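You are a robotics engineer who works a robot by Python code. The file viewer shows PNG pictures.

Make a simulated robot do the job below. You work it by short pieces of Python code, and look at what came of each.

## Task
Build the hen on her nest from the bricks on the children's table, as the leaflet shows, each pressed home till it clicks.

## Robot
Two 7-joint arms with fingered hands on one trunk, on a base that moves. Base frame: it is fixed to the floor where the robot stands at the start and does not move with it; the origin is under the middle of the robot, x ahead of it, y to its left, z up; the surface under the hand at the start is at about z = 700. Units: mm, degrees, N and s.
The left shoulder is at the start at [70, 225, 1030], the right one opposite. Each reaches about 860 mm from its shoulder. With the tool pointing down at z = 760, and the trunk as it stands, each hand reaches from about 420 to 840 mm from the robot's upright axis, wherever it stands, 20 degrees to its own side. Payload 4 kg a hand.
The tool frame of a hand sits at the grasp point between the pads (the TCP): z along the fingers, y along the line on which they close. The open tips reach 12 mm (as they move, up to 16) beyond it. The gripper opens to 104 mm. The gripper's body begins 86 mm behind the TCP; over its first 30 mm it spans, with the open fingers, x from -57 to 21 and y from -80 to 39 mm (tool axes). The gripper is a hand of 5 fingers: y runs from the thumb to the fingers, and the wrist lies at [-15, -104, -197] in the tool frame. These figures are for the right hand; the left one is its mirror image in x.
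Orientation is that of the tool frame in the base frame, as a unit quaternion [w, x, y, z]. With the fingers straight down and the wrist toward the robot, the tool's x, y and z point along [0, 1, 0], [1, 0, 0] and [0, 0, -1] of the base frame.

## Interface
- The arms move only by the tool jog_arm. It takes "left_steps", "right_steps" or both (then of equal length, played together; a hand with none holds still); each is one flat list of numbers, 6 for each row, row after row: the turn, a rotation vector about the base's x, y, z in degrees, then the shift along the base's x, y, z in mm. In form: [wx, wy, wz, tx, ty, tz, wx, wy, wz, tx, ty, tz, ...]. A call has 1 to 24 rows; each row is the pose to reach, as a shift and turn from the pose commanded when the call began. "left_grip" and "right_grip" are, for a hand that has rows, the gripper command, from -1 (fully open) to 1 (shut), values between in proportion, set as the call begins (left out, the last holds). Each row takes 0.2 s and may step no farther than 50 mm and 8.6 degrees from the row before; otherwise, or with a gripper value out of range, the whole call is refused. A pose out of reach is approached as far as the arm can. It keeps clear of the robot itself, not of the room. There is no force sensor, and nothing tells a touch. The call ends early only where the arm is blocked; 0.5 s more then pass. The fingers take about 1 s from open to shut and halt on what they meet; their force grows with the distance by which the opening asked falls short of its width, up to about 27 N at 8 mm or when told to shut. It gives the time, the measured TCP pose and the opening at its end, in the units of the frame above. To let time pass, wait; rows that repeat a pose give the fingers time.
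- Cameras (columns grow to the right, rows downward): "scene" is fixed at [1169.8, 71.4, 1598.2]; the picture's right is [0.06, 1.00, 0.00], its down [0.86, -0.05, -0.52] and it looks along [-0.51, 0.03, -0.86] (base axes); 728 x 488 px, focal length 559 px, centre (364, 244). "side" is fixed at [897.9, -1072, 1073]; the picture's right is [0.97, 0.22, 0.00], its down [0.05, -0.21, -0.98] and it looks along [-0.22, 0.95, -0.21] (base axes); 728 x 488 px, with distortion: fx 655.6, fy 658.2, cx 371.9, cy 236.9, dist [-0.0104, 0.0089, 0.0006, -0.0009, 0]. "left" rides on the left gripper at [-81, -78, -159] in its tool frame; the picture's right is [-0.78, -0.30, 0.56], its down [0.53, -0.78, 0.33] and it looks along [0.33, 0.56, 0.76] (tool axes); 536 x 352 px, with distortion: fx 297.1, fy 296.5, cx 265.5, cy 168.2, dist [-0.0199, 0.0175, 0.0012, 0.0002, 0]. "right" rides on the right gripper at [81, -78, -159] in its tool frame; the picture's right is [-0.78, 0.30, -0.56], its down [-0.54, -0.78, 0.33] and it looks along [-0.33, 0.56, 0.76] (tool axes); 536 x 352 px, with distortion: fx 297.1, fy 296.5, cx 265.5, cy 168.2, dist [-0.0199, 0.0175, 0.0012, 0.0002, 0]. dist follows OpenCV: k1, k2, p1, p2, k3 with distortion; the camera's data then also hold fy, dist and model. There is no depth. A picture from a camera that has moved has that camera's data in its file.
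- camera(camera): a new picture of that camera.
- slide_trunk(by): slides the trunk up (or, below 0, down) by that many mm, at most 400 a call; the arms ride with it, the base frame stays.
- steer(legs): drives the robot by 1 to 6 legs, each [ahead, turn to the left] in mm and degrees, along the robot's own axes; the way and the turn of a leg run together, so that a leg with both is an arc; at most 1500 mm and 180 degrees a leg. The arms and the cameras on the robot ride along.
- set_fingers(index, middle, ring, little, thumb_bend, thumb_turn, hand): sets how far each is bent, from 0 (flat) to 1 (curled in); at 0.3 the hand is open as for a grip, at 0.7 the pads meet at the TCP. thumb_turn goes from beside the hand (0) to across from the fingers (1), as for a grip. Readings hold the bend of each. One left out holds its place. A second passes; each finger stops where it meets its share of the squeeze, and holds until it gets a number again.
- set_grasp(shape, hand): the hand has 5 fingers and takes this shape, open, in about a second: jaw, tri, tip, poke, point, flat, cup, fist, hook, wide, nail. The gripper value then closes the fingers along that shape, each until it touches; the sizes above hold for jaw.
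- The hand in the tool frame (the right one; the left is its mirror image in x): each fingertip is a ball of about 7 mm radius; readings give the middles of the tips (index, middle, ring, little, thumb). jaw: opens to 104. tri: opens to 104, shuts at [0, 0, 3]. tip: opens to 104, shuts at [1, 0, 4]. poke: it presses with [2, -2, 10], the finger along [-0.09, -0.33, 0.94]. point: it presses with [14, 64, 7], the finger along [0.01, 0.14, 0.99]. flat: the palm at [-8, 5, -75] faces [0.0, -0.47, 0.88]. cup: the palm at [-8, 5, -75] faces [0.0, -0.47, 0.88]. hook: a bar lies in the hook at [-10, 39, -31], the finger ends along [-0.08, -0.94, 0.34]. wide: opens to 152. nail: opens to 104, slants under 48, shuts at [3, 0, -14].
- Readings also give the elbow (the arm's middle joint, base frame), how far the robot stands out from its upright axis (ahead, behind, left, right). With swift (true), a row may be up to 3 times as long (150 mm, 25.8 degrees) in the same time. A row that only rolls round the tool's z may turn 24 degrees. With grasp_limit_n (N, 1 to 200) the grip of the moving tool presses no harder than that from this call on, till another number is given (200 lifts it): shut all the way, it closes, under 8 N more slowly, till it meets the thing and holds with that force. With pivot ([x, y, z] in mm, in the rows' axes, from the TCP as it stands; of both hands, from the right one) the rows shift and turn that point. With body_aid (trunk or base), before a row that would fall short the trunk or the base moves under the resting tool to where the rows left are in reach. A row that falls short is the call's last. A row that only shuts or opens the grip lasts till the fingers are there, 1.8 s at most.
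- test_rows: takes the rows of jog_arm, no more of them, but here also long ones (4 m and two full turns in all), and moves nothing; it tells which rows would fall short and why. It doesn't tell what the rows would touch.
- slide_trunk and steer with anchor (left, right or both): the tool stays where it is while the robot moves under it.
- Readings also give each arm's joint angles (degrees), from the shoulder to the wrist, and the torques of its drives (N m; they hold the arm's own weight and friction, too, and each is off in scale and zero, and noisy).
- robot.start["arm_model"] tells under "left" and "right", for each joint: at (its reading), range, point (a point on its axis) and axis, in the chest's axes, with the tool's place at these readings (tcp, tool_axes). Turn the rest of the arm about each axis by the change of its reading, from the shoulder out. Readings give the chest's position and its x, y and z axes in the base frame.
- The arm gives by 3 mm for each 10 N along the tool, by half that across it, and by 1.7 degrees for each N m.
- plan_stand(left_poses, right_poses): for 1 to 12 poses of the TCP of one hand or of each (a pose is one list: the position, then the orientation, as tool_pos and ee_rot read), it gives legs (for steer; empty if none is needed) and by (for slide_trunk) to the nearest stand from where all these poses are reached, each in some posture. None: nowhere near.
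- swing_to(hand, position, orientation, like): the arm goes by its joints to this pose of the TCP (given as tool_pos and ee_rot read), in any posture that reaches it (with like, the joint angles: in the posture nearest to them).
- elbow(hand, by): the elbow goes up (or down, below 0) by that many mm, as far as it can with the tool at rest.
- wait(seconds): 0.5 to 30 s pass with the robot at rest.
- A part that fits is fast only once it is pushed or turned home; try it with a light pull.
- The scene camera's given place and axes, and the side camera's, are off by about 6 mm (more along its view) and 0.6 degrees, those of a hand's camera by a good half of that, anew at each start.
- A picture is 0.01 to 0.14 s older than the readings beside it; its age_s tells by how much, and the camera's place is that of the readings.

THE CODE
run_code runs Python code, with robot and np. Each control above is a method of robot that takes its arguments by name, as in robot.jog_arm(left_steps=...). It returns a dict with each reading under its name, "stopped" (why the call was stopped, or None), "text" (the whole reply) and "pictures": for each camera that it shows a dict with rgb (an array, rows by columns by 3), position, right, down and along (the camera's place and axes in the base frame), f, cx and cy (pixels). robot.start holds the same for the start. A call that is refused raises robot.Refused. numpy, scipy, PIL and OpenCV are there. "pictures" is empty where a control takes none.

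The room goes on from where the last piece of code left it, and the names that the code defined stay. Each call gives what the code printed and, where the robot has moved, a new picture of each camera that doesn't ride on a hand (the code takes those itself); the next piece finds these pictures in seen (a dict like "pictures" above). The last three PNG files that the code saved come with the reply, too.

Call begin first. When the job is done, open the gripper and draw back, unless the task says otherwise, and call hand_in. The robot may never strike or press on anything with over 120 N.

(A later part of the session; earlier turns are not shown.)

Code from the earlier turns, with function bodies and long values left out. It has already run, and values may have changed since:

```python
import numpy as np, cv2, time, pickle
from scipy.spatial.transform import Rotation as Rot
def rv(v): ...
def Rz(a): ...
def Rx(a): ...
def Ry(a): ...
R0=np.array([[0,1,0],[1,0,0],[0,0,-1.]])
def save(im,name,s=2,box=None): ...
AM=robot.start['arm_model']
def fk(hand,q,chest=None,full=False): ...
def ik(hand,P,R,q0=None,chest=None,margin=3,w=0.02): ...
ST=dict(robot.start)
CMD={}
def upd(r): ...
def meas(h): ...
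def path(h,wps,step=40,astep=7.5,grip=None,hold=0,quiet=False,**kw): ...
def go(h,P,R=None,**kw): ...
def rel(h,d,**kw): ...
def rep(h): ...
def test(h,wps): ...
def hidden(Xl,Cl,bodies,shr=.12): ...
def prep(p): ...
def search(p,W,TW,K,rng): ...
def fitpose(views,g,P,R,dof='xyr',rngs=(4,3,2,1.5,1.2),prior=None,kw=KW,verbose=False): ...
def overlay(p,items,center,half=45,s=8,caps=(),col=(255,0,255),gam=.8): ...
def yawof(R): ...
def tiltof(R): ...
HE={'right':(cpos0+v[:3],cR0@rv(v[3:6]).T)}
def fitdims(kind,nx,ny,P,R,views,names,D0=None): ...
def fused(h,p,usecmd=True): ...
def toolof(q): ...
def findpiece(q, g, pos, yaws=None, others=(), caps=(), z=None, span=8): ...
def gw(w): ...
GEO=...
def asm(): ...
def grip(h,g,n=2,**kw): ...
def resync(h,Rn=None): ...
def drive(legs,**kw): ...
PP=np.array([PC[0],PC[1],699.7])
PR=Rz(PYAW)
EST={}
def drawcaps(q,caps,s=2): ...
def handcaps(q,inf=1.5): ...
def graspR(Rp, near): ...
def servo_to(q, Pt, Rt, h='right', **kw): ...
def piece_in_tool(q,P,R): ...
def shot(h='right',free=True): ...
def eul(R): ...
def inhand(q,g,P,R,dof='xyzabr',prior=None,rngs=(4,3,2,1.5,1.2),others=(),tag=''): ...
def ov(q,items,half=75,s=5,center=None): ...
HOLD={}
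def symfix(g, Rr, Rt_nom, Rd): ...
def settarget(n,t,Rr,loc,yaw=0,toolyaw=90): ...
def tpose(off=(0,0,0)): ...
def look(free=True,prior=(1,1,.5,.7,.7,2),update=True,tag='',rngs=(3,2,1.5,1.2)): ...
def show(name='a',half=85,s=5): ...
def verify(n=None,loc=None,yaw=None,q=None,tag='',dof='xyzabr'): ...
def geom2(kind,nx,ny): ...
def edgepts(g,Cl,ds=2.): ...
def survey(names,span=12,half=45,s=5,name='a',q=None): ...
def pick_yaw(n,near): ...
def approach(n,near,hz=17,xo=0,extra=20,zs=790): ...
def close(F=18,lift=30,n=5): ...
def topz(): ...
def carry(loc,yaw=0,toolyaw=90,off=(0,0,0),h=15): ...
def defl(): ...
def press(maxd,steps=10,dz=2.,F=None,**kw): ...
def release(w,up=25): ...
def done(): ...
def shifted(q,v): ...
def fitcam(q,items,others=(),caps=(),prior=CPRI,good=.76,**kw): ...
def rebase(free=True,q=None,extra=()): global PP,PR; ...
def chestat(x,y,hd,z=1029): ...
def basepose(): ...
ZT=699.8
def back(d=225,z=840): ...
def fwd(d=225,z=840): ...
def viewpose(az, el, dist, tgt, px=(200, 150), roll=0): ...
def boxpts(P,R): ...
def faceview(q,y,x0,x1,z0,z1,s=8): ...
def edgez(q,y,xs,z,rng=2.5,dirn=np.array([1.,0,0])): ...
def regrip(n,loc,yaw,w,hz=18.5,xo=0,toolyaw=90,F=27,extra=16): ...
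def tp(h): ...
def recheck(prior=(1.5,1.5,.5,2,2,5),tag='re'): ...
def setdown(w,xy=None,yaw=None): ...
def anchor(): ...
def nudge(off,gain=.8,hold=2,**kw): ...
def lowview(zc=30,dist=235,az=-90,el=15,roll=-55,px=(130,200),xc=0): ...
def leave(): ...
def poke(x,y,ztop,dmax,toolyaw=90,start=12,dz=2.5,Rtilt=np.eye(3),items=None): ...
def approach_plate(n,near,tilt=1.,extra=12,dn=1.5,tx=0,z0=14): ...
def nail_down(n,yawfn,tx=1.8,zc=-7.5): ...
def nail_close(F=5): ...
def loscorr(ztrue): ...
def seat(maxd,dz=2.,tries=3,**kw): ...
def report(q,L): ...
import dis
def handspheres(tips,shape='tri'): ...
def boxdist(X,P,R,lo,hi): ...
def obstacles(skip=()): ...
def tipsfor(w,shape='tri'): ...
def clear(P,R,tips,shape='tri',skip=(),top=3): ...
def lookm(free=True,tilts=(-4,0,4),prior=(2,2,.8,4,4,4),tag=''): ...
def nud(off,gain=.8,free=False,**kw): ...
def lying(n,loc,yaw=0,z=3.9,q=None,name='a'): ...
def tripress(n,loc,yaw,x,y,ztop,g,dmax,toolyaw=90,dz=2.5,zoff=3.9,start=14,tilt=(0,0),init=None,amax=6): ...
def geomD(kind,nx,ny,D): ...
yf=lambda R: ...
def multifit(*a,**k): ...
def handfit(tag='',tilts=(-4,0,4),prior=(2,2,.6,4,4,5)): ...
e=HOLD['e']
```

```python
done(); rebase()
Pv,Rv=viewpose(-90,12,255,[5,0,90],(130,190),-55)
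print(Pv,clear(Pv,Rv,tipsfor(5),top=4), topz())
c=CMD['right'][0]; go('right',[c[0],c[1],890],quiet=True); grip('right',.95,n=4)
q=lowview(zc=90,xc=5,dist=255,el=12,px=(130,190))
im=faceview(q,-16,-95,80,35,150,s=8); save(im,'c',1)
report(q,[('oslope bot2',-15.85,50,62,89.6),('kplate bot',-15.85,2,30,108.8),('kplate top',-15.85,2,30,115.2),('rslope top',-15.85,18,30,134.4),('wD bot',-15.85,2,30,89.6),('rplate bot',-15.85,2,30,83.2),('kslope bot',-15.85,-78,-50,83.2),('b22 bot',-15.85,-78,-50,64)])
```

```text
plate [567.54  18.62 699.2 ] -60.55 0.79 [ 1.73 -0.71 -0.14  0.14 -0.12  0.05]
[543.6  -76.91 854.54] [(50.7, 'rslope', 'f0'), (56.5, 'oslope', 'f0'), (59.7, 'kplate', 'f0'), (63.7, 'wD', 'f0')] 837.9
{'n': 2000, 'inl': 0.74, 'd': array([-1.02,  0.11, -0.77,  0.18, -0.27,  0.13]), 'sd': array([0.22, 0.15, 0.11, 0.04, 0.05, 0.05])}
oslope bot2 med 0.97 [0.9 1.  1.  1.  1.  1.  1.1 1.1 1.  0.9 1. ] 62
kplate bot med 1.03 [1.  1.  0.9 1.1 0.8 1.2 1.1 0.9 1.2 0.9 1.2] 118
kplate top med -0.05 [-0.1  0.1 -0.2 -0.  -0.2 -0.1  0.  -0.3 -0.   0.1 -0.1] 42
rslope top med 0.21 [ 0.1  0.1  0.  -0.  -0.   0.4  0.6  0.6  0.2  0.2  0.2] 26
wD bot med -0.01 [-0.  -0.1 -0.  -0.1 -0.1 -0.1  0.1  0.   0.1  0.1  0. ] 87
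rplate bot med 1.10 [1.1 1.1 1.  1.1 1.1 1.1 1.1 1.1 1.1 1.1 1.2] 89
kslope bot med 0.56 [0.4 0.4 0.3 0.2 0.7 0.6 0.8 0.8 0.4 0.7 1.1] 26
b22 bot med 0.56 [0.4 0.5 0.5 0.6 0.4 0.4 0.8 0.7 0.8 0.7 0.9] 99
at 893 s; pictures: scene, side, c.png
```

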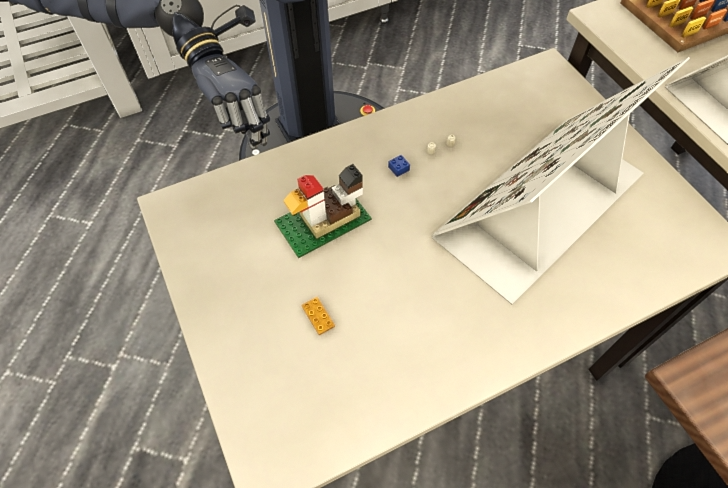

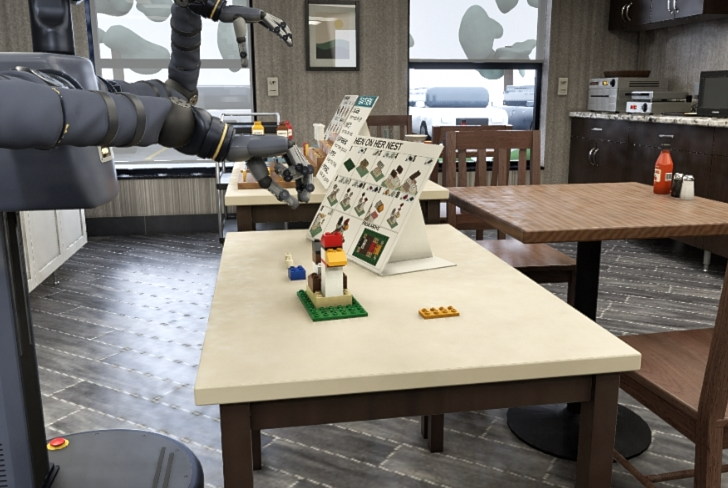

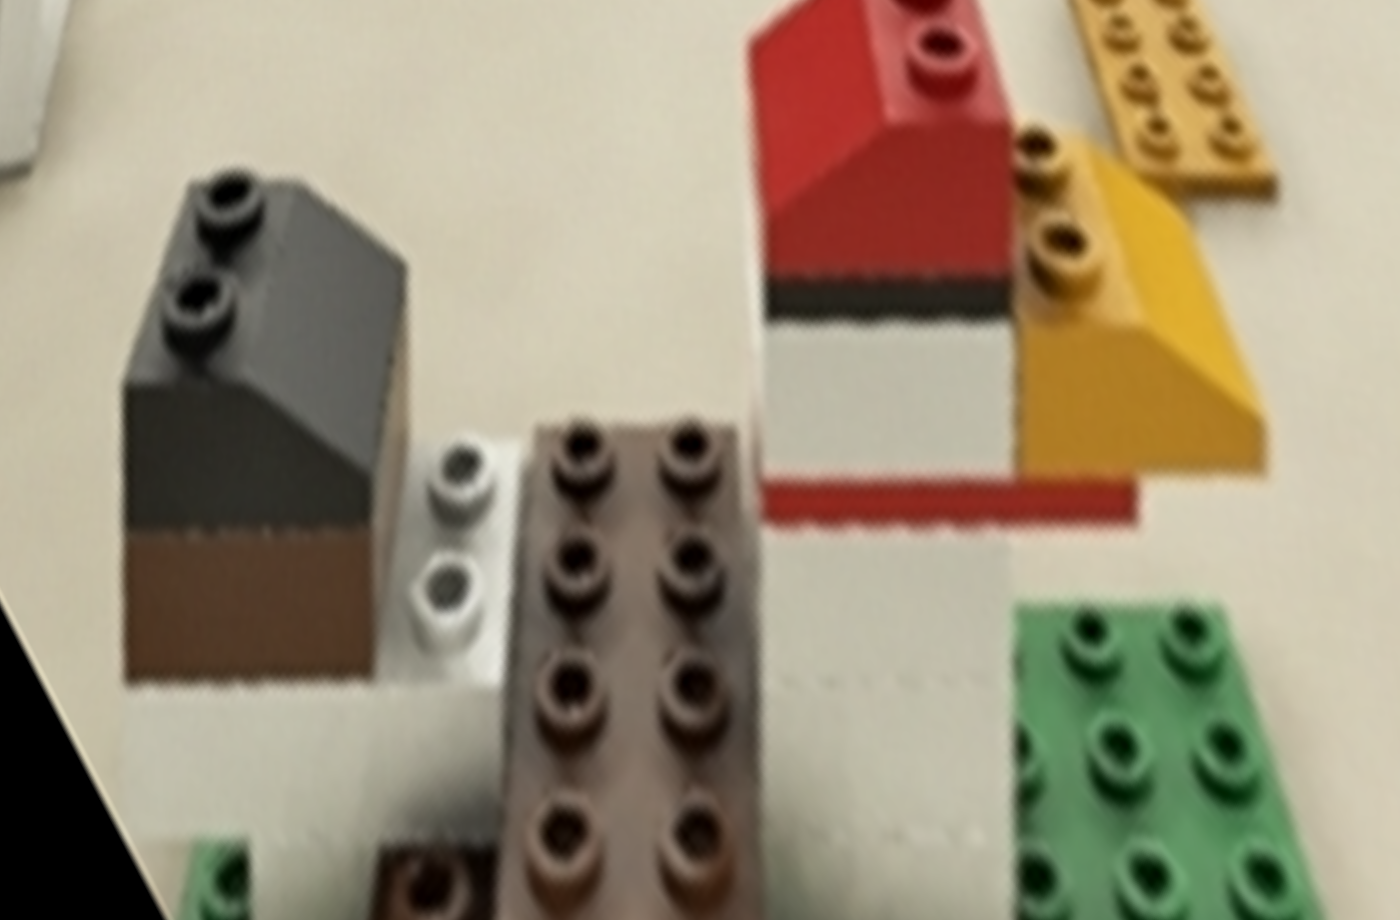

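```python
rep('right'); print(CMD['right'],Pv,Rv); print(ST['stopped'],ST['text'][:700]); print(q['position'],PR.T@(q['position']-PP))
dis.dis(lowview)
```

```text
right t=892.9 pos [545.1 -78.2 908.1] err [ 1.5  -1.29 53.56] rot err [-6.91 28.96 -8.08] w 3.1 q [58.1, 92.3, -63.7, 143.8, 25.3, -47.1, 61.0]
(array([543.6 , -76.91, 854.54]), array([[-0.54,  0.25,  0.8 ],
       [ 0.75,  0.57,  0.33],
       [-0.38,  0.78, -0.5 ]])) [543.6  -76.91 854.54] [[-0.54  0.25  0.8 ]
 [ 0.75  0.57  0.33]
 [-0.38  0.78 -0.5 ]]
None taken
[369.13 -79.04 990.76] [ -12.51 -220.79  291.56]
  5           RESUME                   0

  6           LOAD_GLOBAL              1 (viewpose + NULL)
              LOAD_FAST_LOAD_FAST     35 (az, el)
              LOAD_FAST_LOAD_FAST     22 (dist, xc)
              LOAD_CONST               1 (0)
              LOAD_FAST                0 (zc)
              BUILD_LIST               3
              LOAD_FAST_LOAD_FAST     84 (px, roll)
              CALL                     6
              UNPACK_SEQUENCE          2
              STORE_FAST_STORE_FAST  120 (P, R)
              LOAD_GLOBAL              2 (CMD)
              LOAD_CONST               2 ('right')
              BINARY_SUBSCR
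              LOAD_CONST               1 (0)
              BINARY_SUBSCR
              STORE_FAST               9 (c)
              LOAD_GLOBAL              5 (max + NULL)
              LOAD_GLOBAL              7 (topz + NULL)
              CALL                     0
              LOAD_CONST               3 (70)
              BINARY_OP                0 (+)
              LOAD_FAST                7 (P)
              LOAD_CONST               4 (2)
              BINARY_SUBSCR
              LOAD_CONST               5 (40)
              BINARY_OP                0 (+)
              CALL                     2
              STORE_FAST              10 (zt)

  7           LOAD_GLOBAL              9 (path + NULL)
              LOAD_CONST               2 ('right')
              LOAD_FAST                9 (c)
              LOAD_CONST               1 (0)
              BINARY_SUBSCR
              LOAD_FAST                9 (c)
              LOAD_CONST               6 (1)
              BINARY_SUBSCR
              LOAD_GLOBAL              5 (max + NULL)
              LOAD_FAST_LOAD_FAST    169 (zt, c)
              LOAD_CONST               4 (2)
              BINARY_SUBSCR
              CALL                     2
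              BUILD_LIST               3
              LOAD_CONST               0 (None)
              BUILD_TUPLE              2
              LOAD_FAST                7 (P)
              LOAD_CONST               1 (0)
              BINARY_SUBSCR
              LOAD_FAST                7 (P)
              LOAD_CONST               6 (1)
              BINARY_SUBSCR
              LOAD_FAST               10 (zt)
              BUILD_LIST               3
              LOAD_GLOBAL             11 (Rz + NULL)
              LOAD_CONST               7 (30)
              CALL                     1
              LOAD_GLOBAL             12 (R0)
              BINARY_OP                4 (@)
              BUILD_TUPLE              2
              LOAD_FAST                7 (P)
              LOAD_CONST               1 (0)
              BINARY_SUBSCR
              LOAD_FAST                7 (P)
              LOAD_CONST               6 (1)
              BINARY_SUBSCR
              LOAD_FAST               10 (zt)
              BUILD_LIST               3
              LOAD_FAST                8 (R)
              BUILD_TUPLE              2
              LOAD_FAST_LOAD_FAST    120 (P, R)
              BUILD_TUPLE              2
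              BUILD_LIST               4
              LOAD_CONST               8 (True)
              LOAD_CONST               9 (('quiet',))
              CALL_KW                  3
              STORE_FAST_LOAD_FAST   187 (r, r)
              LOAD_CONST              10 ('stopped')
              BINARY_SUBSCR
              TO_BOOL
              POP_JUMP_IF_FALSE        2 (to L1)
              LOAD_ASSERTION_ERROR
              RAISE_VARARGS            1

  8   L1:     LOAD_GLOBAL             15 (shot + NULL)
              CALL                     0
              STORE_FAST              12 (q)
              LOAD_GLOBAL             17 (fitcam + NULL)
              LOAD_FAST               12 (q)
              LOAD_GLOBAL             19 (asm + NULL)
              CALL                     0
              LOAD_CONST              11 (())
              LOAD_GLOBAL             21 (handcaps + NULL)
              LOAD_FAST               12 (q)
              CALL                     1
              LOAD_CONST              12 (0.7)
              LOAD_CONST              13 (('good',))
              CALL_KW                  5
              UNPACK_SEQUENCE          2
              STORE_FAST_STORE_FAST  205 (q, info)
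              LOAD_GLOBAL             23 (print + NULL)
              LOAD_FAST               13 (info)
              CALL                     1
              POP_TOP
              LOAD_FAST               12 (q)
              RETURN_VALUE
at 893 s; pictures: none, as the robot has not moved
```

```python
_path0=path
def path(h,wps,**kw):
    r=_path0(h,wps,**kw); P,R=meas(h); d=np.linalg.norm(P-CMD[h][0]); a=np.degrees(np.linalg.norm(Rot.from_matrix(R@CMD[h][1].T).as_rotvec()))
    if d>17 or a>4:
        print('FELL SHORT',d,a,r['text'][:500]); resync(h); raise RuntimeError('fell short')
    return r
resync('right'); rel('right',[0,0,5]); resync('right')
go('right',[560,-90,915],Rz(30)@R0); resync('right')
print(ST['right_elbow'],ST['chest position'])
print(EST['egg1'],EST['egg2'] if 'egg2' in EST else None, GEO['egg1']['a'],GEO['egg1']['h'])
```

```text
right t=893.4 pos [544.6 -77.5 912.7] err [-0.39  0.44 -0.32] rot err [-0.06  0.13  0.02] w 3.1 q [58.6, 92.3, -63.0, 143.8, 27.1, -47.4, 60.0]
right t=894.8 pos [561.  -89.5 914.1] err [ 1.   0.5 -0.9] rot err [ 0.45 -0.13  0.1 ] w 3.1 q [68.7, 77.4, -54.1, 125.3, 71.1, -76.0, 40.6]
[356.5, -432.4, 1029.9] [-1.8, 2.7, 1051.3]
(array([406.83, 244.27, 700.1 ]), array([[1., 0., 0.],
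       [0., 1., 0.],
       [0., 0., 1.]])) (array([388.18, 287.39, 700.1 ]), array([[1., 0., 0.],
       [0., 1., 0.],
       [0., 0., 1.]])) 7.8 19.2
at 895 s; pictures: scene, side
```

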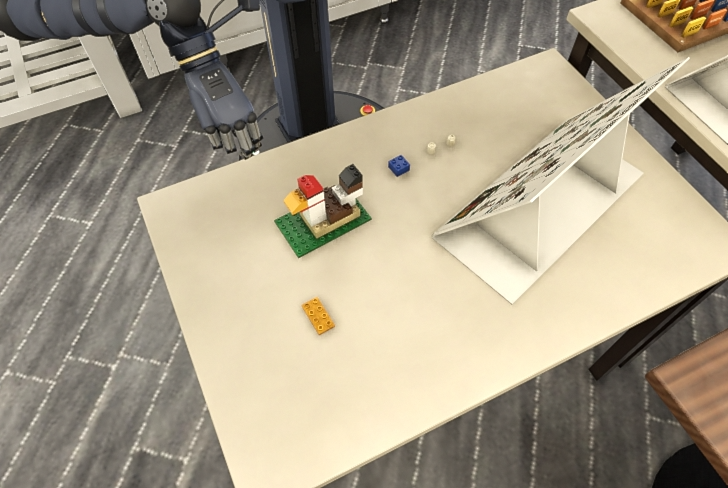

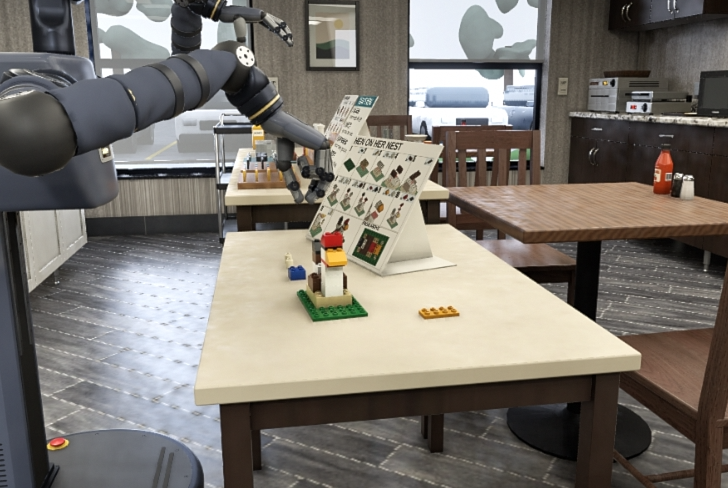

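```python
upd(robot.set_grasp(shape='tip',hand='right')); r=grip('right',gw(24),n=5); TIPS=np.array(r['right_fingertips']); print(TIPS)
def eggR(phi,th,ph=0):  # hand leans toward its -x side by th
    return PR@Rz(phi)@R0@Ry(th)@Rx(ph)
print(np.round(PR.T@eggR(90,30),2))
rg=np.array(AM['right']['range'])
for ye in(-24,24):
  for phi in((30,45,60,75,90) if ye<0 else (90,105,120,135,150)):
    for th in(-15,-25,-35,25):
        Rt=eggR(phi,th)
        if (PR.T@Rt)[0,2]>0: continue
        Pc=PP+PR@[56,ye,6.4+13]; Pt=Pc-Rt@[.5,0,3.5]
        cl=[x for x in clear(Pt,Rt,TIPS,'tip',top=8) if x[1]!='base'][:2]; cb=[x for x in clear(Pt,Rt,TIPS,'tip',top=30) if x[1]=='base']
        cu=[x for x in clear(Pt+[0,0,15],Rt,TIPS,'tip',top=8) if x[1]!='base'][:1]
        qq,e=ik('right',Pt,Rt,q0=[60,50,-65,110,50,-75,50]); mg=np.minimum(qq-rg[:,0],rg[:,1]-qq).min()
        C=Pt+Rt@HE['right'][0]; X=np.array([Pc+[8*np.cos(a),8*np.sin(a),z] for a in np.arange(0,6.2,.8) for z in(-13,10)]); hid=np.zeros(len(X),bool)
        for g,P_,R_ in asm()[1:]: hid|=hidden((X-P_)@R_,R_.T@(C-P_),g['bodies'][:1])
        print(ye,phi,th,cl,cb[0][0],'up',cu[0][0],'ik %.1f mg %.0f'%(e,mg),np.round(qq).astype(int).tolist(),'hid',hid.sum(),'cam',np.round(PR.T@(C-PP)))
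```

```text
[[  0.3  19.5   4.1]
 [ -9.1  -3.4 -46.4]
 [-24.7  -6.9 -54.9]
 [-35.3  -8.1 -61.8]
 [ -0.1 -19.6   2.5]]
[[-0.87  0.   -0.5 ]
 [ 0.    1.    0.  ]
 [ 0.5   0.   -0.87]]
-24 30 25 [(1.2, 'tanA', 'thumb'), (11.2, 'table', 'f0')] 1.1 up 2.7 ik 0.0 mg 20 [33, 58, -55, 124, 15, -85, 121] hid 0 cam [-14. -55. 200.]
-24 45 25 [(5.9, 'tanA', 'thumb'), (11.2, 'table', 'f0')] 1.1 up 6.9 ik 0.0 mg 21 [34, 65, -57, 123, 20, -68, 110] hid 0 cam [ -4. -72. 200.]
-24 60 25 [(11.0, 'tanA', 'thumb'), (11.2, 'table', 'f0')] 1.1 up 11.8 ik 0.0 mg 24 [36, 70, -59, 120, 29, -51, 95] hid 0 cam [ 11. -85. 200.]
-24 75 25 [(11.2, 'table', 'f0'), (13.6, 'oslope', 'palm')] 1.1 up 15.9 ik 0.0 mg 29 [40, 73, -63, 115, 46, -38, 72] hid 0 cam [ 28. -95. 200.]
-24 90 25 [(8.0, 'oslope', 'palm'), (11.2, 'table', 'f0')] 1.1 up 7.5 ik 0.0 mg 36 [44, 72, -64, 108, 73, -33, 36] hid 0 cam [  47. -100.  200.]
24 90 25 [(7.1, 'oslope', 'thenar'), (11.2, 'table', 'f0')] 1.1 up 5.2 ik 0.0 mg 46 [44, 64, -58, 98, 75, -39, 30] hid 16 cam [ 47. -52. 200.]
24 105 25 [(11.2, 'table', 'f0'), (14.9, 'oslope', 'thenar')] 1.1 up 13.5 ik 0.0 mg 55 [39, 57, -45, 89, 90, -51, 0] hid 12 cam [ 67. -51. 200.]
24 120 25 [(10.0, 'tanA', 'f0'), (11.2, 'table', 'f0')] 1.1 up 10.4 ik 0.0 mg 49 [40, 50, -38, 79, 95, -66, -20] hid 2 cam [ 87. -46. 200.]
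24 135 25 [(4.9, 'tanA', 'f0'), (11.2, 'table', 'f0')] 1.1 up 5.6 ik 0.0 mg 35 [45, 43, -37, 67, 96, -80, -36] hid 0 cam [104. -36. 200.]
24 150 25 [(0.3, 'tanA', 'f0'), (11.2, 'table', 'f0')] 1.1 up 1.5 ik 0.0 mg 23 [52, 37, -39, 55, 95, -92, -51] hid 0 cam [117. -21. 200.]
at 898 s; pictures: scene, side
```

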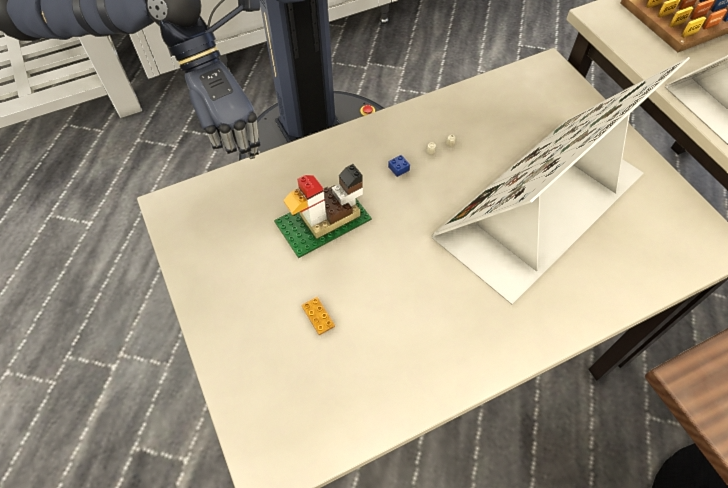

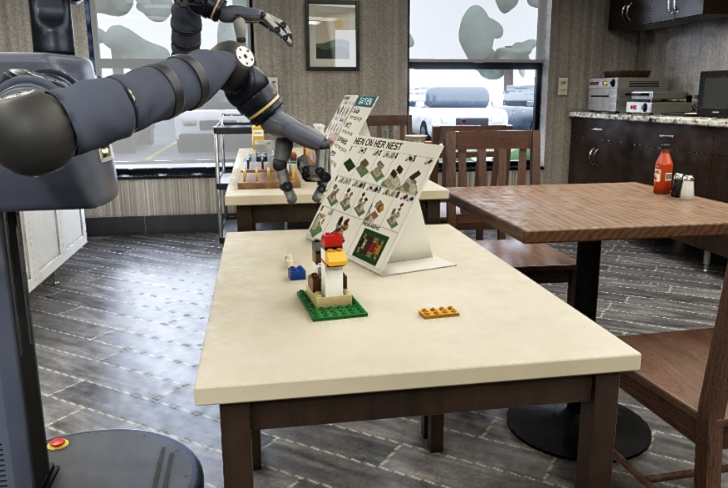

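```python
EZ=14.5; GP=np.array([.3,0,3.4])
for ye,phi,th in((-24,72,28),(-24,78,30),(24,112,30),(24,118,30),(24,112,34)):
    Rt=eggR(phi,th); Pc=PP+PR@[56,ye,6.4+EZ]; Pt=Pc-Rt@GP
    C=Pt+Rt@HE['right'][0]; X=np.array([Pc+[8*np.cos(a),8*np.sin(a),z] for a in np.arange(0,6.2,.8) for z in(-EZ,9)]); hid=np.zeros(len(X),bool)
    for g,P_,R_ in asm()[1:]: hid|=hidden((X-P_)@R_,R_.T@(C-P_),g['bodies'][:1])
    print(ye,phi,th,[[x for x in clear(Pt+[0,0,z],Rt,TIPS,'tip',top=5) if x[1] not in('base','table')][:2] for z in(0,15)],hid.sum(),np.round(PR.T@(C-PP)))
for n in('egg1','egg2'):
  for y in(0,20,40,60,80,100):
    Rt=Rz(y)@R0@Ry(28); Pt=np.array([*EST[n][0][:2],ZT+EZ])-Rt@GP
    qq,e=ik('right',Pt,Rt,q0=[60,30,-75,105,50,-60,30]); mg=np.minimum(qq-rg[:,0],rg[:,1]-qq).min(); pts=fk('right',qq,full=True)[2]
    W=np.array([pts[3]+(pts[5]-pts[3])*s for s in np.linspace(0,1,15)]); fa=min((boxdist(W,*o[1:])-55).min() for o in obstacles() if o[0]!='table')
    print(n,y,clear(Pt,Rt,tipsfor(32,'tip'),'tip',skip=[n]+(['egg1'] if n=='egg2' else []),top=4),'ik %.1f mg %.0f'%(e,mg),np.round(qq).astype(int).tolist(),'forearm %.0f'%fa,np.round(pts[3]))
```

```text
-24 72 28 [[(14.9, 'tanA', 'thumb'), (18.7, 'oslope', 'palm')], [(15.9, 'tanA', 'thumb'), (20.0, 'oslope', 'f0')]] 0 [ 33. -96. 202.]
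-24 78 30 [[(16.9, 'tanA', 'thumb'), (20.0, 'oslope', 'palm')], [(17.8, 'tanA', 'thumb'), (18.3, 'oslope', 'f0')]] 0 [  47. -100.  202.]
24 112 30 [[(12.4, 'tanA', 'f0'), (22.6, 'oslope', 'thenar')], [(13.2, 'tanA', 'f0'), (21.1, 'oslope', 'thenar')]] 2 [ 91. -44. 202.]
24 118 30 [[(10.4, 'tanA', 'f0'), (22.7, 'w24', 'f0')], [(11.2, 'tanA', 'f0'), (22.2, 'w24', 'f0')]] 0 [ 98. -40. 202.]
24 112 34 [[(12.4, 'tanA', 'f0'), (24.4, 'w24', 'f0')], [(13.1, 'tanA', 'f0'), (23.9, 'w24', 'f0')]] 0 [103. -39. 201.]
egg1 0 [(1.0, 'blue', 'f3'), (7.3, 'table', 'f0'), (28.8, 'egg2', 'thumb'), (97.1, 'b22', 'palm')] ik 0.0 mg 24 [33, 13, -65, 114, -3, -91, 101] forearm 151 [ 342. -154.  782.]
egg1 20 [(5.3, 'blue', 'f3'), (7.3, 'table', 'f0'), (34.7, 'egg2', 'f0'), (90.7, 'b22', 'palm')] ik 0.0 mg 30 [35, 20, -62, 114, 12, -75, 84] forearm 124 [ 363. -190.  797.]
egg1 40 [(7.3, 'table', 'f0'), (10.0, 'blue', 'f3'), (27.2, 'egg2', 'f0'), (78.4, 'kslope', 'wrist')] ik 0.0 mg 34 [42, 26, -65, 110, 33, -60, 65] forearm 85 [ 395. -211.  830.]
egg1 60 [(7.3, 'table', 'f0'), (15.0, 'blue', 'f3'), (19.2, 'egg2', 'f0'), (55.8, 'kslope', 'wrist')] ik 0.0 mg 43 [51, 28, -70, 101, 59, -50, 37] forearm 48 [ 425. -209.  867.]
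egg1 80 [(7.3, 'table', 'f0'), (11.7, 'egg2', 'f0'), (25.3, 'blue', 'thumb'), (48.4, 'kslope', 'wrist')] ik 0.0 mg 46 [52, 23, -65, 89, 81, -58, 3] forearm 26 [ 426. -179.  865.]
egg1 100 [(2.3, 'egg2', 'f0'), (7.3, 'table', 'f0'), (23.4, 'blue', 'thumb'), (60.1, 'kslope', 'wrist')] ik 0.0 mg 37 [53, 14, -60, 75, 90, -74, -22] forearm 19 [ 421. -129.  864.]
egg2 0 [(7.3, 'table', 'f0'), (42.7, 'blue', 'palm'), (101.8, 'leaflet', 'f0'), (141.5, 'b22', 'palm')] ik 0.0 mg 23 [35, 6, -68, 107, -5, -92, 103] forearm 147 [ 338. -110.  786.]
egg2 20 [(7.3, 'table', 'f0'), (41.9, 'blue', 'palm'), (94.0, 'leaflet', 'f0'), (136.8, 'b22', 'palm')] ik 0.0 mg 35 [37, 13, -65, 109, 9, -77, 86] forearm 131 [ 359. -145.  795.]
egg2 40 [(7.3, 'table', 'f0'), (50.5, 'blue', 'f3'), (89.4, 'leaflet', 'f0'), (117.0, 'kslope', 'wrist')] ik 0.0 mg 39 [43, 18, -66, 105, 29, -63, 67] forearm 94 [ 390. -166.  822.]
egg2 60 [(7.3, 'table', 'f0'), (55.8, 'blue', 'f3'), (81.4, 'leaflet', 'f3'), (89.7, 'kslope', 'wrist')] ik 0.0 mg 44 [51, 21, -71, 97, 55, -52, 41] forearm 59 [ 421. -166.  859.]
egg2 80 [(7.3, 'table', 'f0'), (64.7, 'blue', 'thenar'), (70.0, 'leaflet', 'palm'), (80.1, 'kslope', 'wrist')] ik 0.0 mg 39 [53, 16, -67, 85, 78, -57, 6] forearm 35 [ 422. -139.  864.]
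egg2 100 [(7.3, 'table', 'f0'), (59.4, 'leaflet', 'palm'), (66.6, 'blue', 'thumb'), (94.4, 'kslope', 'wrist')] ik 0.0 mg 31 [54, 8, -61, 70, 88, -72, -21] forearm 28 [412. -90. 866.]
at 898 s; pictures: none, as the robot has not moved
```

```python
TH=29.
def eggpose(n,y,h): 
    Rt=Rz(y)@R0@Ry(TH); return np.array([*EST[n][0][:2],ZT+h])-Rt@GP,Rt
Pt,Rt=eggpose('egg1',52,EZ+45)
print(test('right',[(np.array([470,60,900.]),Rz(52)@R0),(np.array([Pt[0],Pt[1],860]),Rt),(Pt,Rt)])[:200])
path('right',[([470,60,900],Rz(52)@R0),([Pt[0],Pt[1],870],Rz(52)@R0)],grip=gw(34),quiet=True); print(ST['right_elbow'])
go('right',[Pt[0],Pt[1],830],Rt,quiet=True); print(ST['right_elbow'],ST['right_joint angles'])
if ST['right_elbow'][2]<950: upd(robot.elbow(hand='right',by=50)); resync('right'); print(ST['right_elbow'],ST['right_joint angles'])
go('right',Pt,Rt,step=20,quiet=True); print(ST['right_elbow'],ST['right_joint angles'])
q=survey(['egg1','egg2'],span=6,half=35,s=10,name='a'); save(q,'b',2)
```

```text
every row is in reach
right fingertips at the last pose, as now bent (base frame): [[418.0, 259.0, 760.0], [429.0, 221.0, 800.0], [441.0, 207.0, 800.0], [451.0, 199.0, 800.0], [394.0, 228.0, 761.0]]
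[470.8, -118.8, 984.7]
[450.4, -201.0, 912.7] [59.8, 29.0, -64.9, 112.7, 57.3, -63.5, 56.8]
[465.8, -213.3, 958.7] [70.3, 32.3, -77.5, 112.7, 60.5, -54.5, 63.0]
[455.6, -215.3, 926.0] [63.6, 32.2, -81.4, 108.4, 54.0, -47.0, 60.8]
egg1 [407.09 244.98 699.8 ] 0.0 inl 0.87 46
egg2 [388.46 288.25 699.8 ] 0.0 inl 0.82 74
at 904 s; pictures: scene, side, a.png, b.png
```

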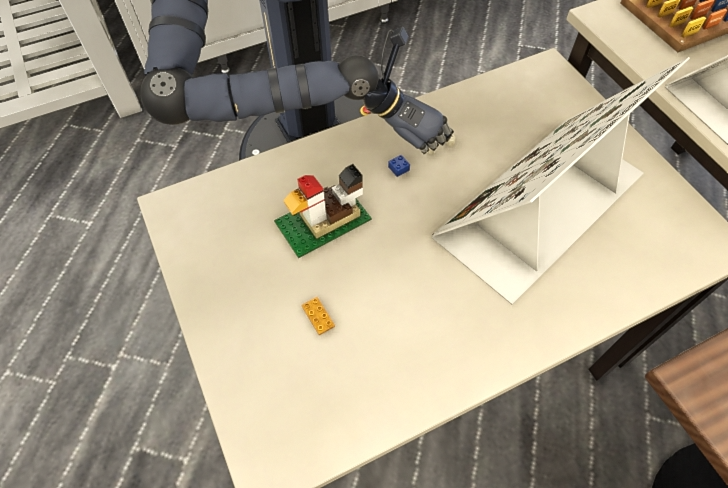

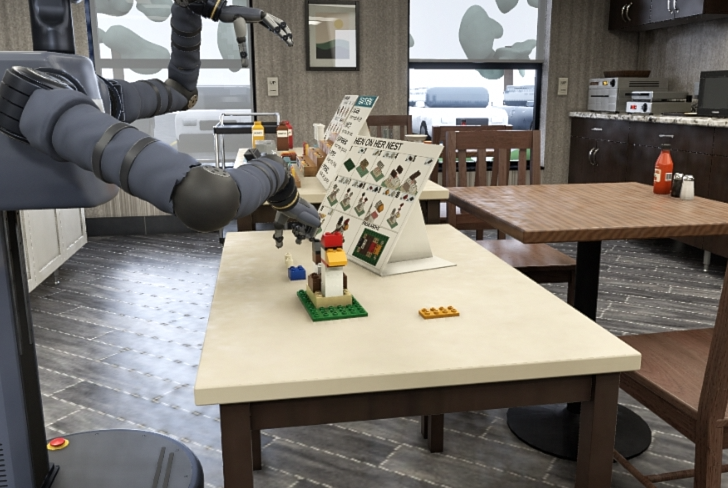

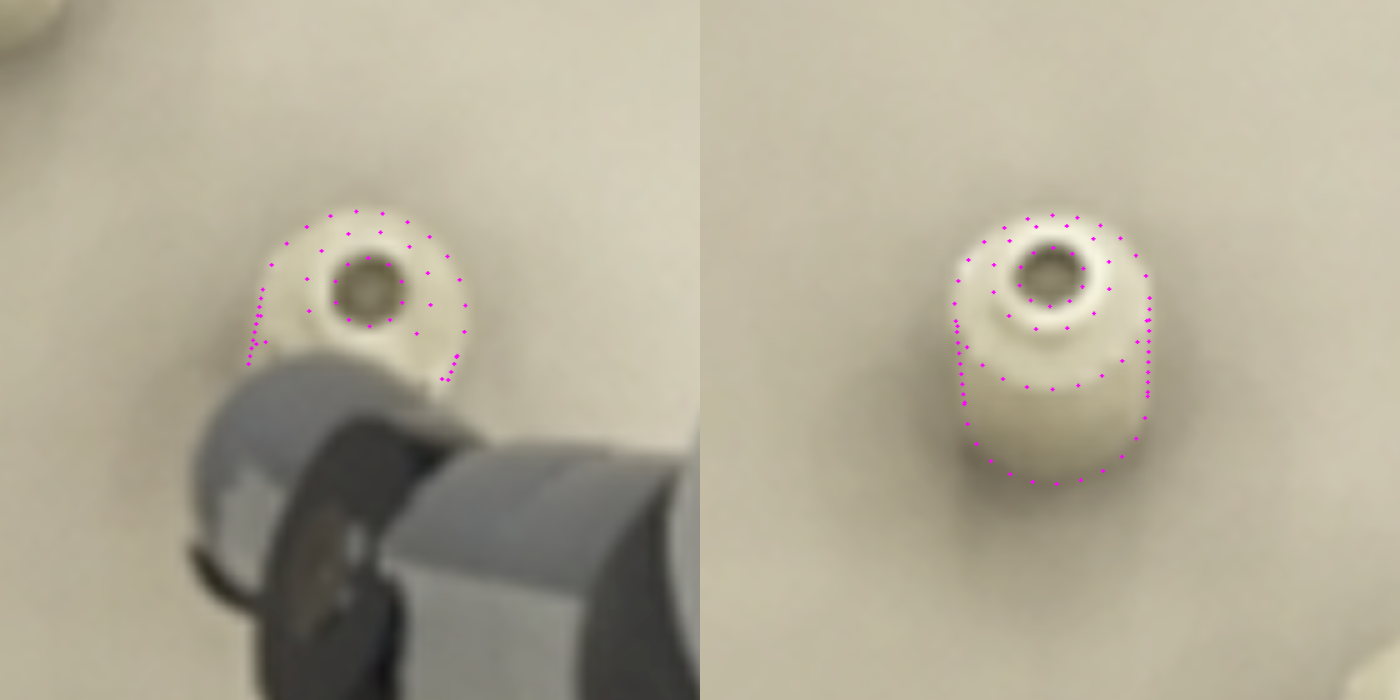

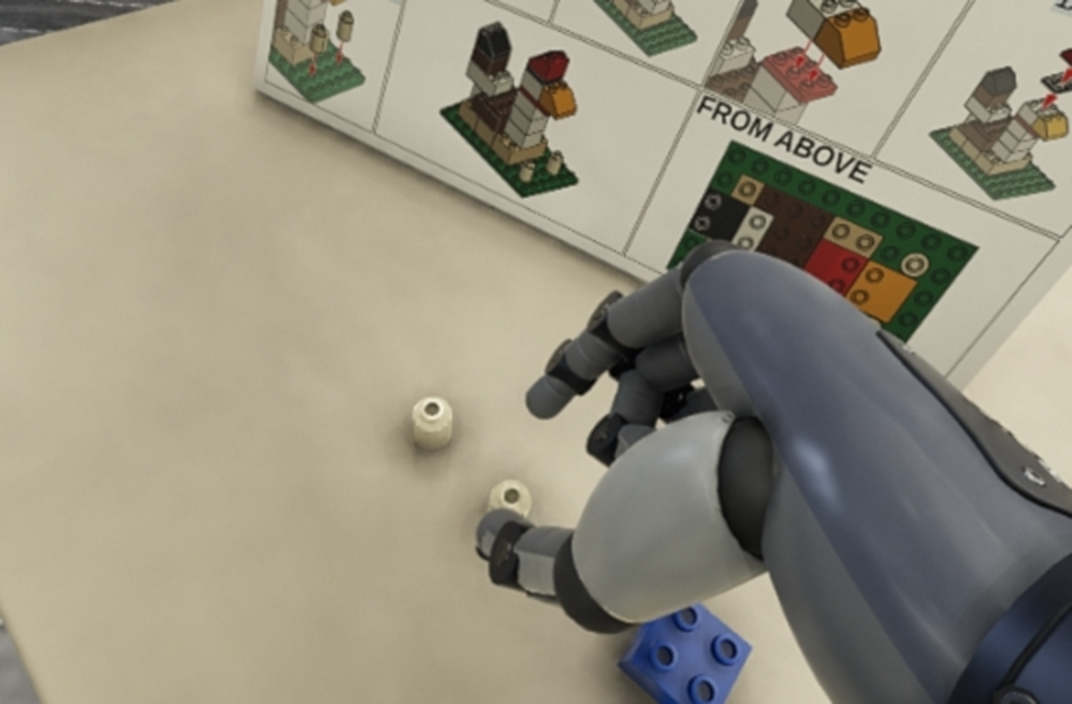

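```python
src='''
RB=R0@Ry(TH)@Rx(-2)
GP=np.array([.3,-.6,3.4])
def eggpose(n,y,h): 
    Rt=Rz(y)@RB; return np.array([*EST[n][0][:2],ZT+h])-Rt@GP,Rt
def eggsee(n,y):
    q=shot(); P,R,i=fitpose([(q,(),handcaps(q))],GEO[n],EST[n][0],Rz(y),'xy',rngs=(4,3,2,1.3)); EST[n]=(P,R); T,Rt=toolof(q)
    d=R.T@(T+Rt@GP-P); tp=(q['tips'][[0,4]]@Rt.T+T-P)@R
    print('egg',P,'inl %.2f/%d'%(i['inl'],i['n']),'grip pt (along pinch, across, up)',d,'tips',tp.ravel()); HOLD.update(n=n,q=q,P=P,R=R,t=Rt.T@(P-T),Rr=Rt.T@R,tz0=None); return d
def eggshow(name='a',others=()):
    q=HOLD['q']; P=HOLD['P']; save(np.hstack([ov(q,[(GEO[HOLD['n']],P,HOLD['R'])]+list(others),half=42,s=10),overlay(q,[],P+[0,0,10],42,10)]),name,1)
def eggdown(n,y):
    for h in(EZ+18,EZ+4):
        servo_to(shot(),*eggpose(n,y,h),step=10,quiet=True,hold=1); eggsee(n,y)
    grip('right',gw(24),n=3)
    for k in range(5):
        d=eggsee(n,y)-[0,0,EZ]
        if np.abs(d).max()<.45: break
        rel('right',-Rz(y)@(d*[.7,.7,.9]),quiet=True,hold=2)
'''
open('lib22.py','w').write(src); exec(src)
eggdown('egg1',52); eggshow()
```

```text
egg [407.37 244.44 699.8 ] inl 0.77/69 grip pt (along pinch, across, up) [-0.64  0.37 32.82] tips [ 24.06   0.67  33.47 -24.65  -1.03  31.7 ]
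egg [407.05 244.08 699.8 ] inl 0.90/71 grip pt (along pinch, across, up) [ 0.65 -0.53 18.52] tips [ 25.35  -0.23  19.27 -23.35  -1.93  17.3 ]
egg [407.45 245.08 699.8 ] inl 0.82/68 grip pt (along pinch, across, up) [-0.41 -0.74 18.45] tips [ 18.7   -0.25  18.84 -20.11  -0.28  18.21]
egg [407.47 245.75 699.8 ] inl 0.91/66 grip pt (along pinch, across, up) [-0.69  0.24 14.48] tips [ 18.42   0.73  14.88 -20.39   0.69  14.24]
egg [407.15 245.98 699.8 ] inl 0.81/69 grip pt (along pinch, across, up) [ 0.02 -0.44 14.44] tips [ 19.13   0.05  14.84 -19.67   0.01  14.19]
at 909 s; pictures: scene, side, a.png
```

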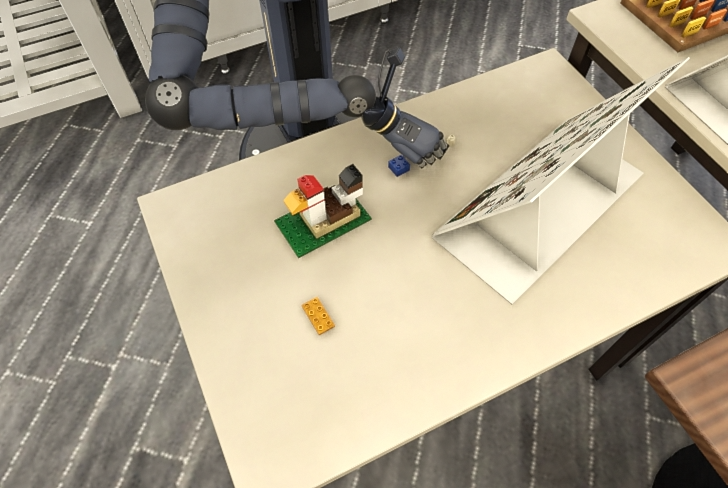

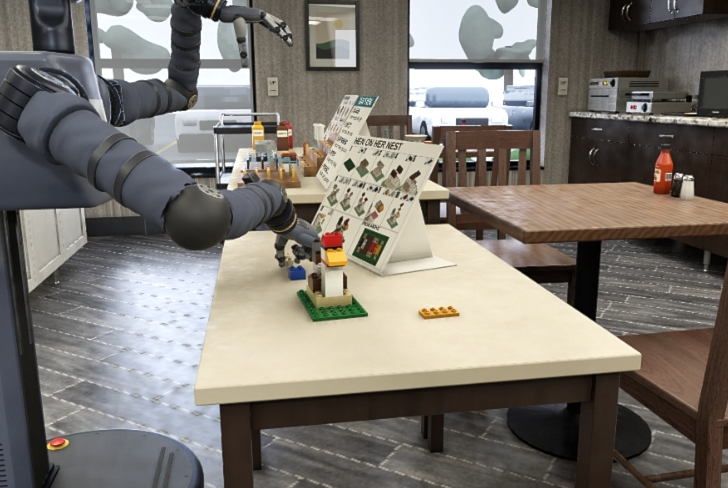

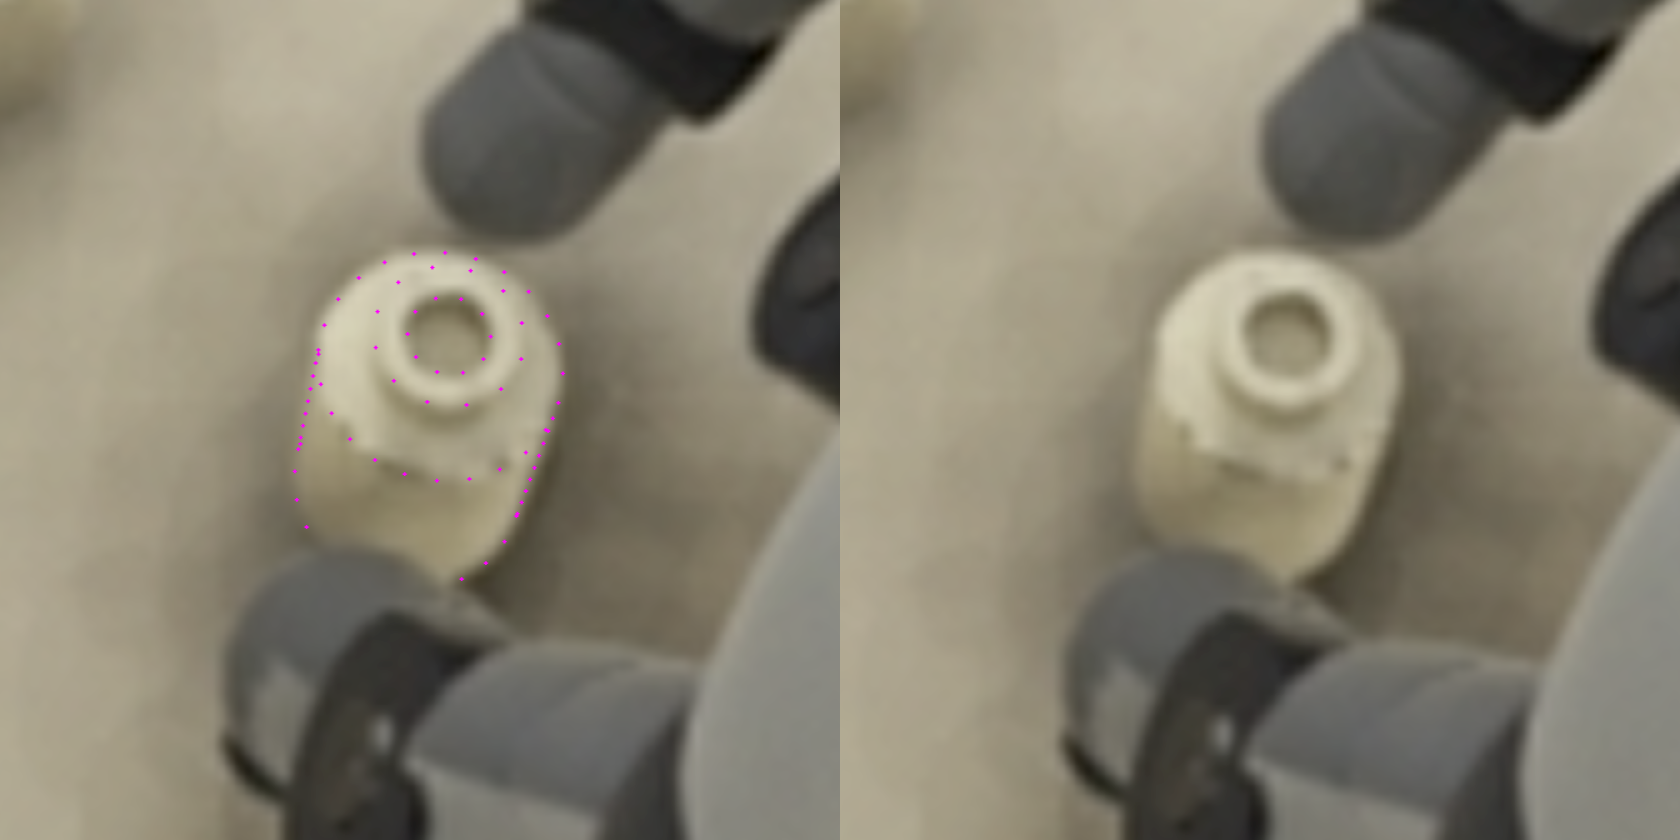

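```python
src='''
def eggfit(q,others=(),prior=(1,1,2,2)):
    g=GEO[HOLD['n']]; T,Rt=toolof(q); P=T+Rt@HOLD['t']; R=Rt@HOLD['Rr']; caps=handcaps(q,inf=.8); res=[]
    for a,b in((0,0),(4,0),(-4,0),(0,4),(0,-4)):
        Rn=rv([a,b,0])@R; cz=np.array([0,0,21.]); P2,R2,i=fitpose([(q,others,caps)],g,P+R@cz-Rn@cz,Rn,'xyab',prior=prior,rngs=(3,2,1.3)); res.append((i['score']-.02*(a*a+b*b),i,P2,R2))
    s,i,P,R=max(res,key=lambda r:r[0]); HOLD.update(q=q,P=P,R=R,t=Rt.T@(P-T),Rr=Rt.T@R); return i
def egghand(tag='',free=True):
    q=shot(free=free); i=eggfit(q); T,Rt=toolof(q); Y=Rt@RB.T; P,R=HOLD['P'],HOLD['R']
    print(tag,'bottom',Y.T@(P-T-Rt@GP),'top',Y.T@(P+R@[0,0,23.5]-T-Rt@GP),'tilt',eul(Y.T@R)[:2],'inl %.2f/%d'%(i['inl'],i['n']),'sd',i['sd'],'w',ST['right_width'],q['tips'][[0,4]].ravel())
'''
open('lib23.py','w').write(src); exec(src)
grip('right',1,n=6,grasp_limit_n=6); egghand('soft',free=False)
grip('right',1,n=4,grasp_limit_n=11); egghand('firm',free=False); eggshow('b')
rel('right',[0,0,10],step=5,quiet=True,hold=1); egghand('lifted'); upd(robot.wait(seconds=2)); egghand('waited'); eggshow('a')
```

```text
soft bottom [ -0.94   0.37 -14.43] top [-1.08  0.66  9.06] tilt [-0.73 -0.34] inl 0.76/62 sd [0.2  0.26 1.27 1.04] w 12.5 [  1.1  10.7   4.4   0.6 -15.3   3.5]
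firm bottom [ -0.47   0.24 -14.44] top [-0.52  0.59  9.06] tilt [-0.87 -0.1 ] inl 0.81/59 sd [0.2  0.28 1.3  0.99] w 12.5 [  1.1  10.7   4.4   0.1 -14.1   2.7]
lifted bottom [ -0.36   0.22 -14.44] top [-0.5   0.56  9.06] tilt [-0.84 -0.33] inl 0.79/58 sd [0.23 0.28 1.3  1.13] w 12.5 [  1.1  10.7   4.4   0.1 -14.1   2.7]
waited bottom [ -0.23   0.22 -14.44] top [-0.48  0.58  9.06] tilt [-0.87 -0.61] inl 0.78/59 sd [0.22 0.28 1.3  1.11] w 12.5 [  1.1  10.7   4.4   0.1 -14.1   2.7]
at 915 s; pictures: scene, side, b.png, a.png
```

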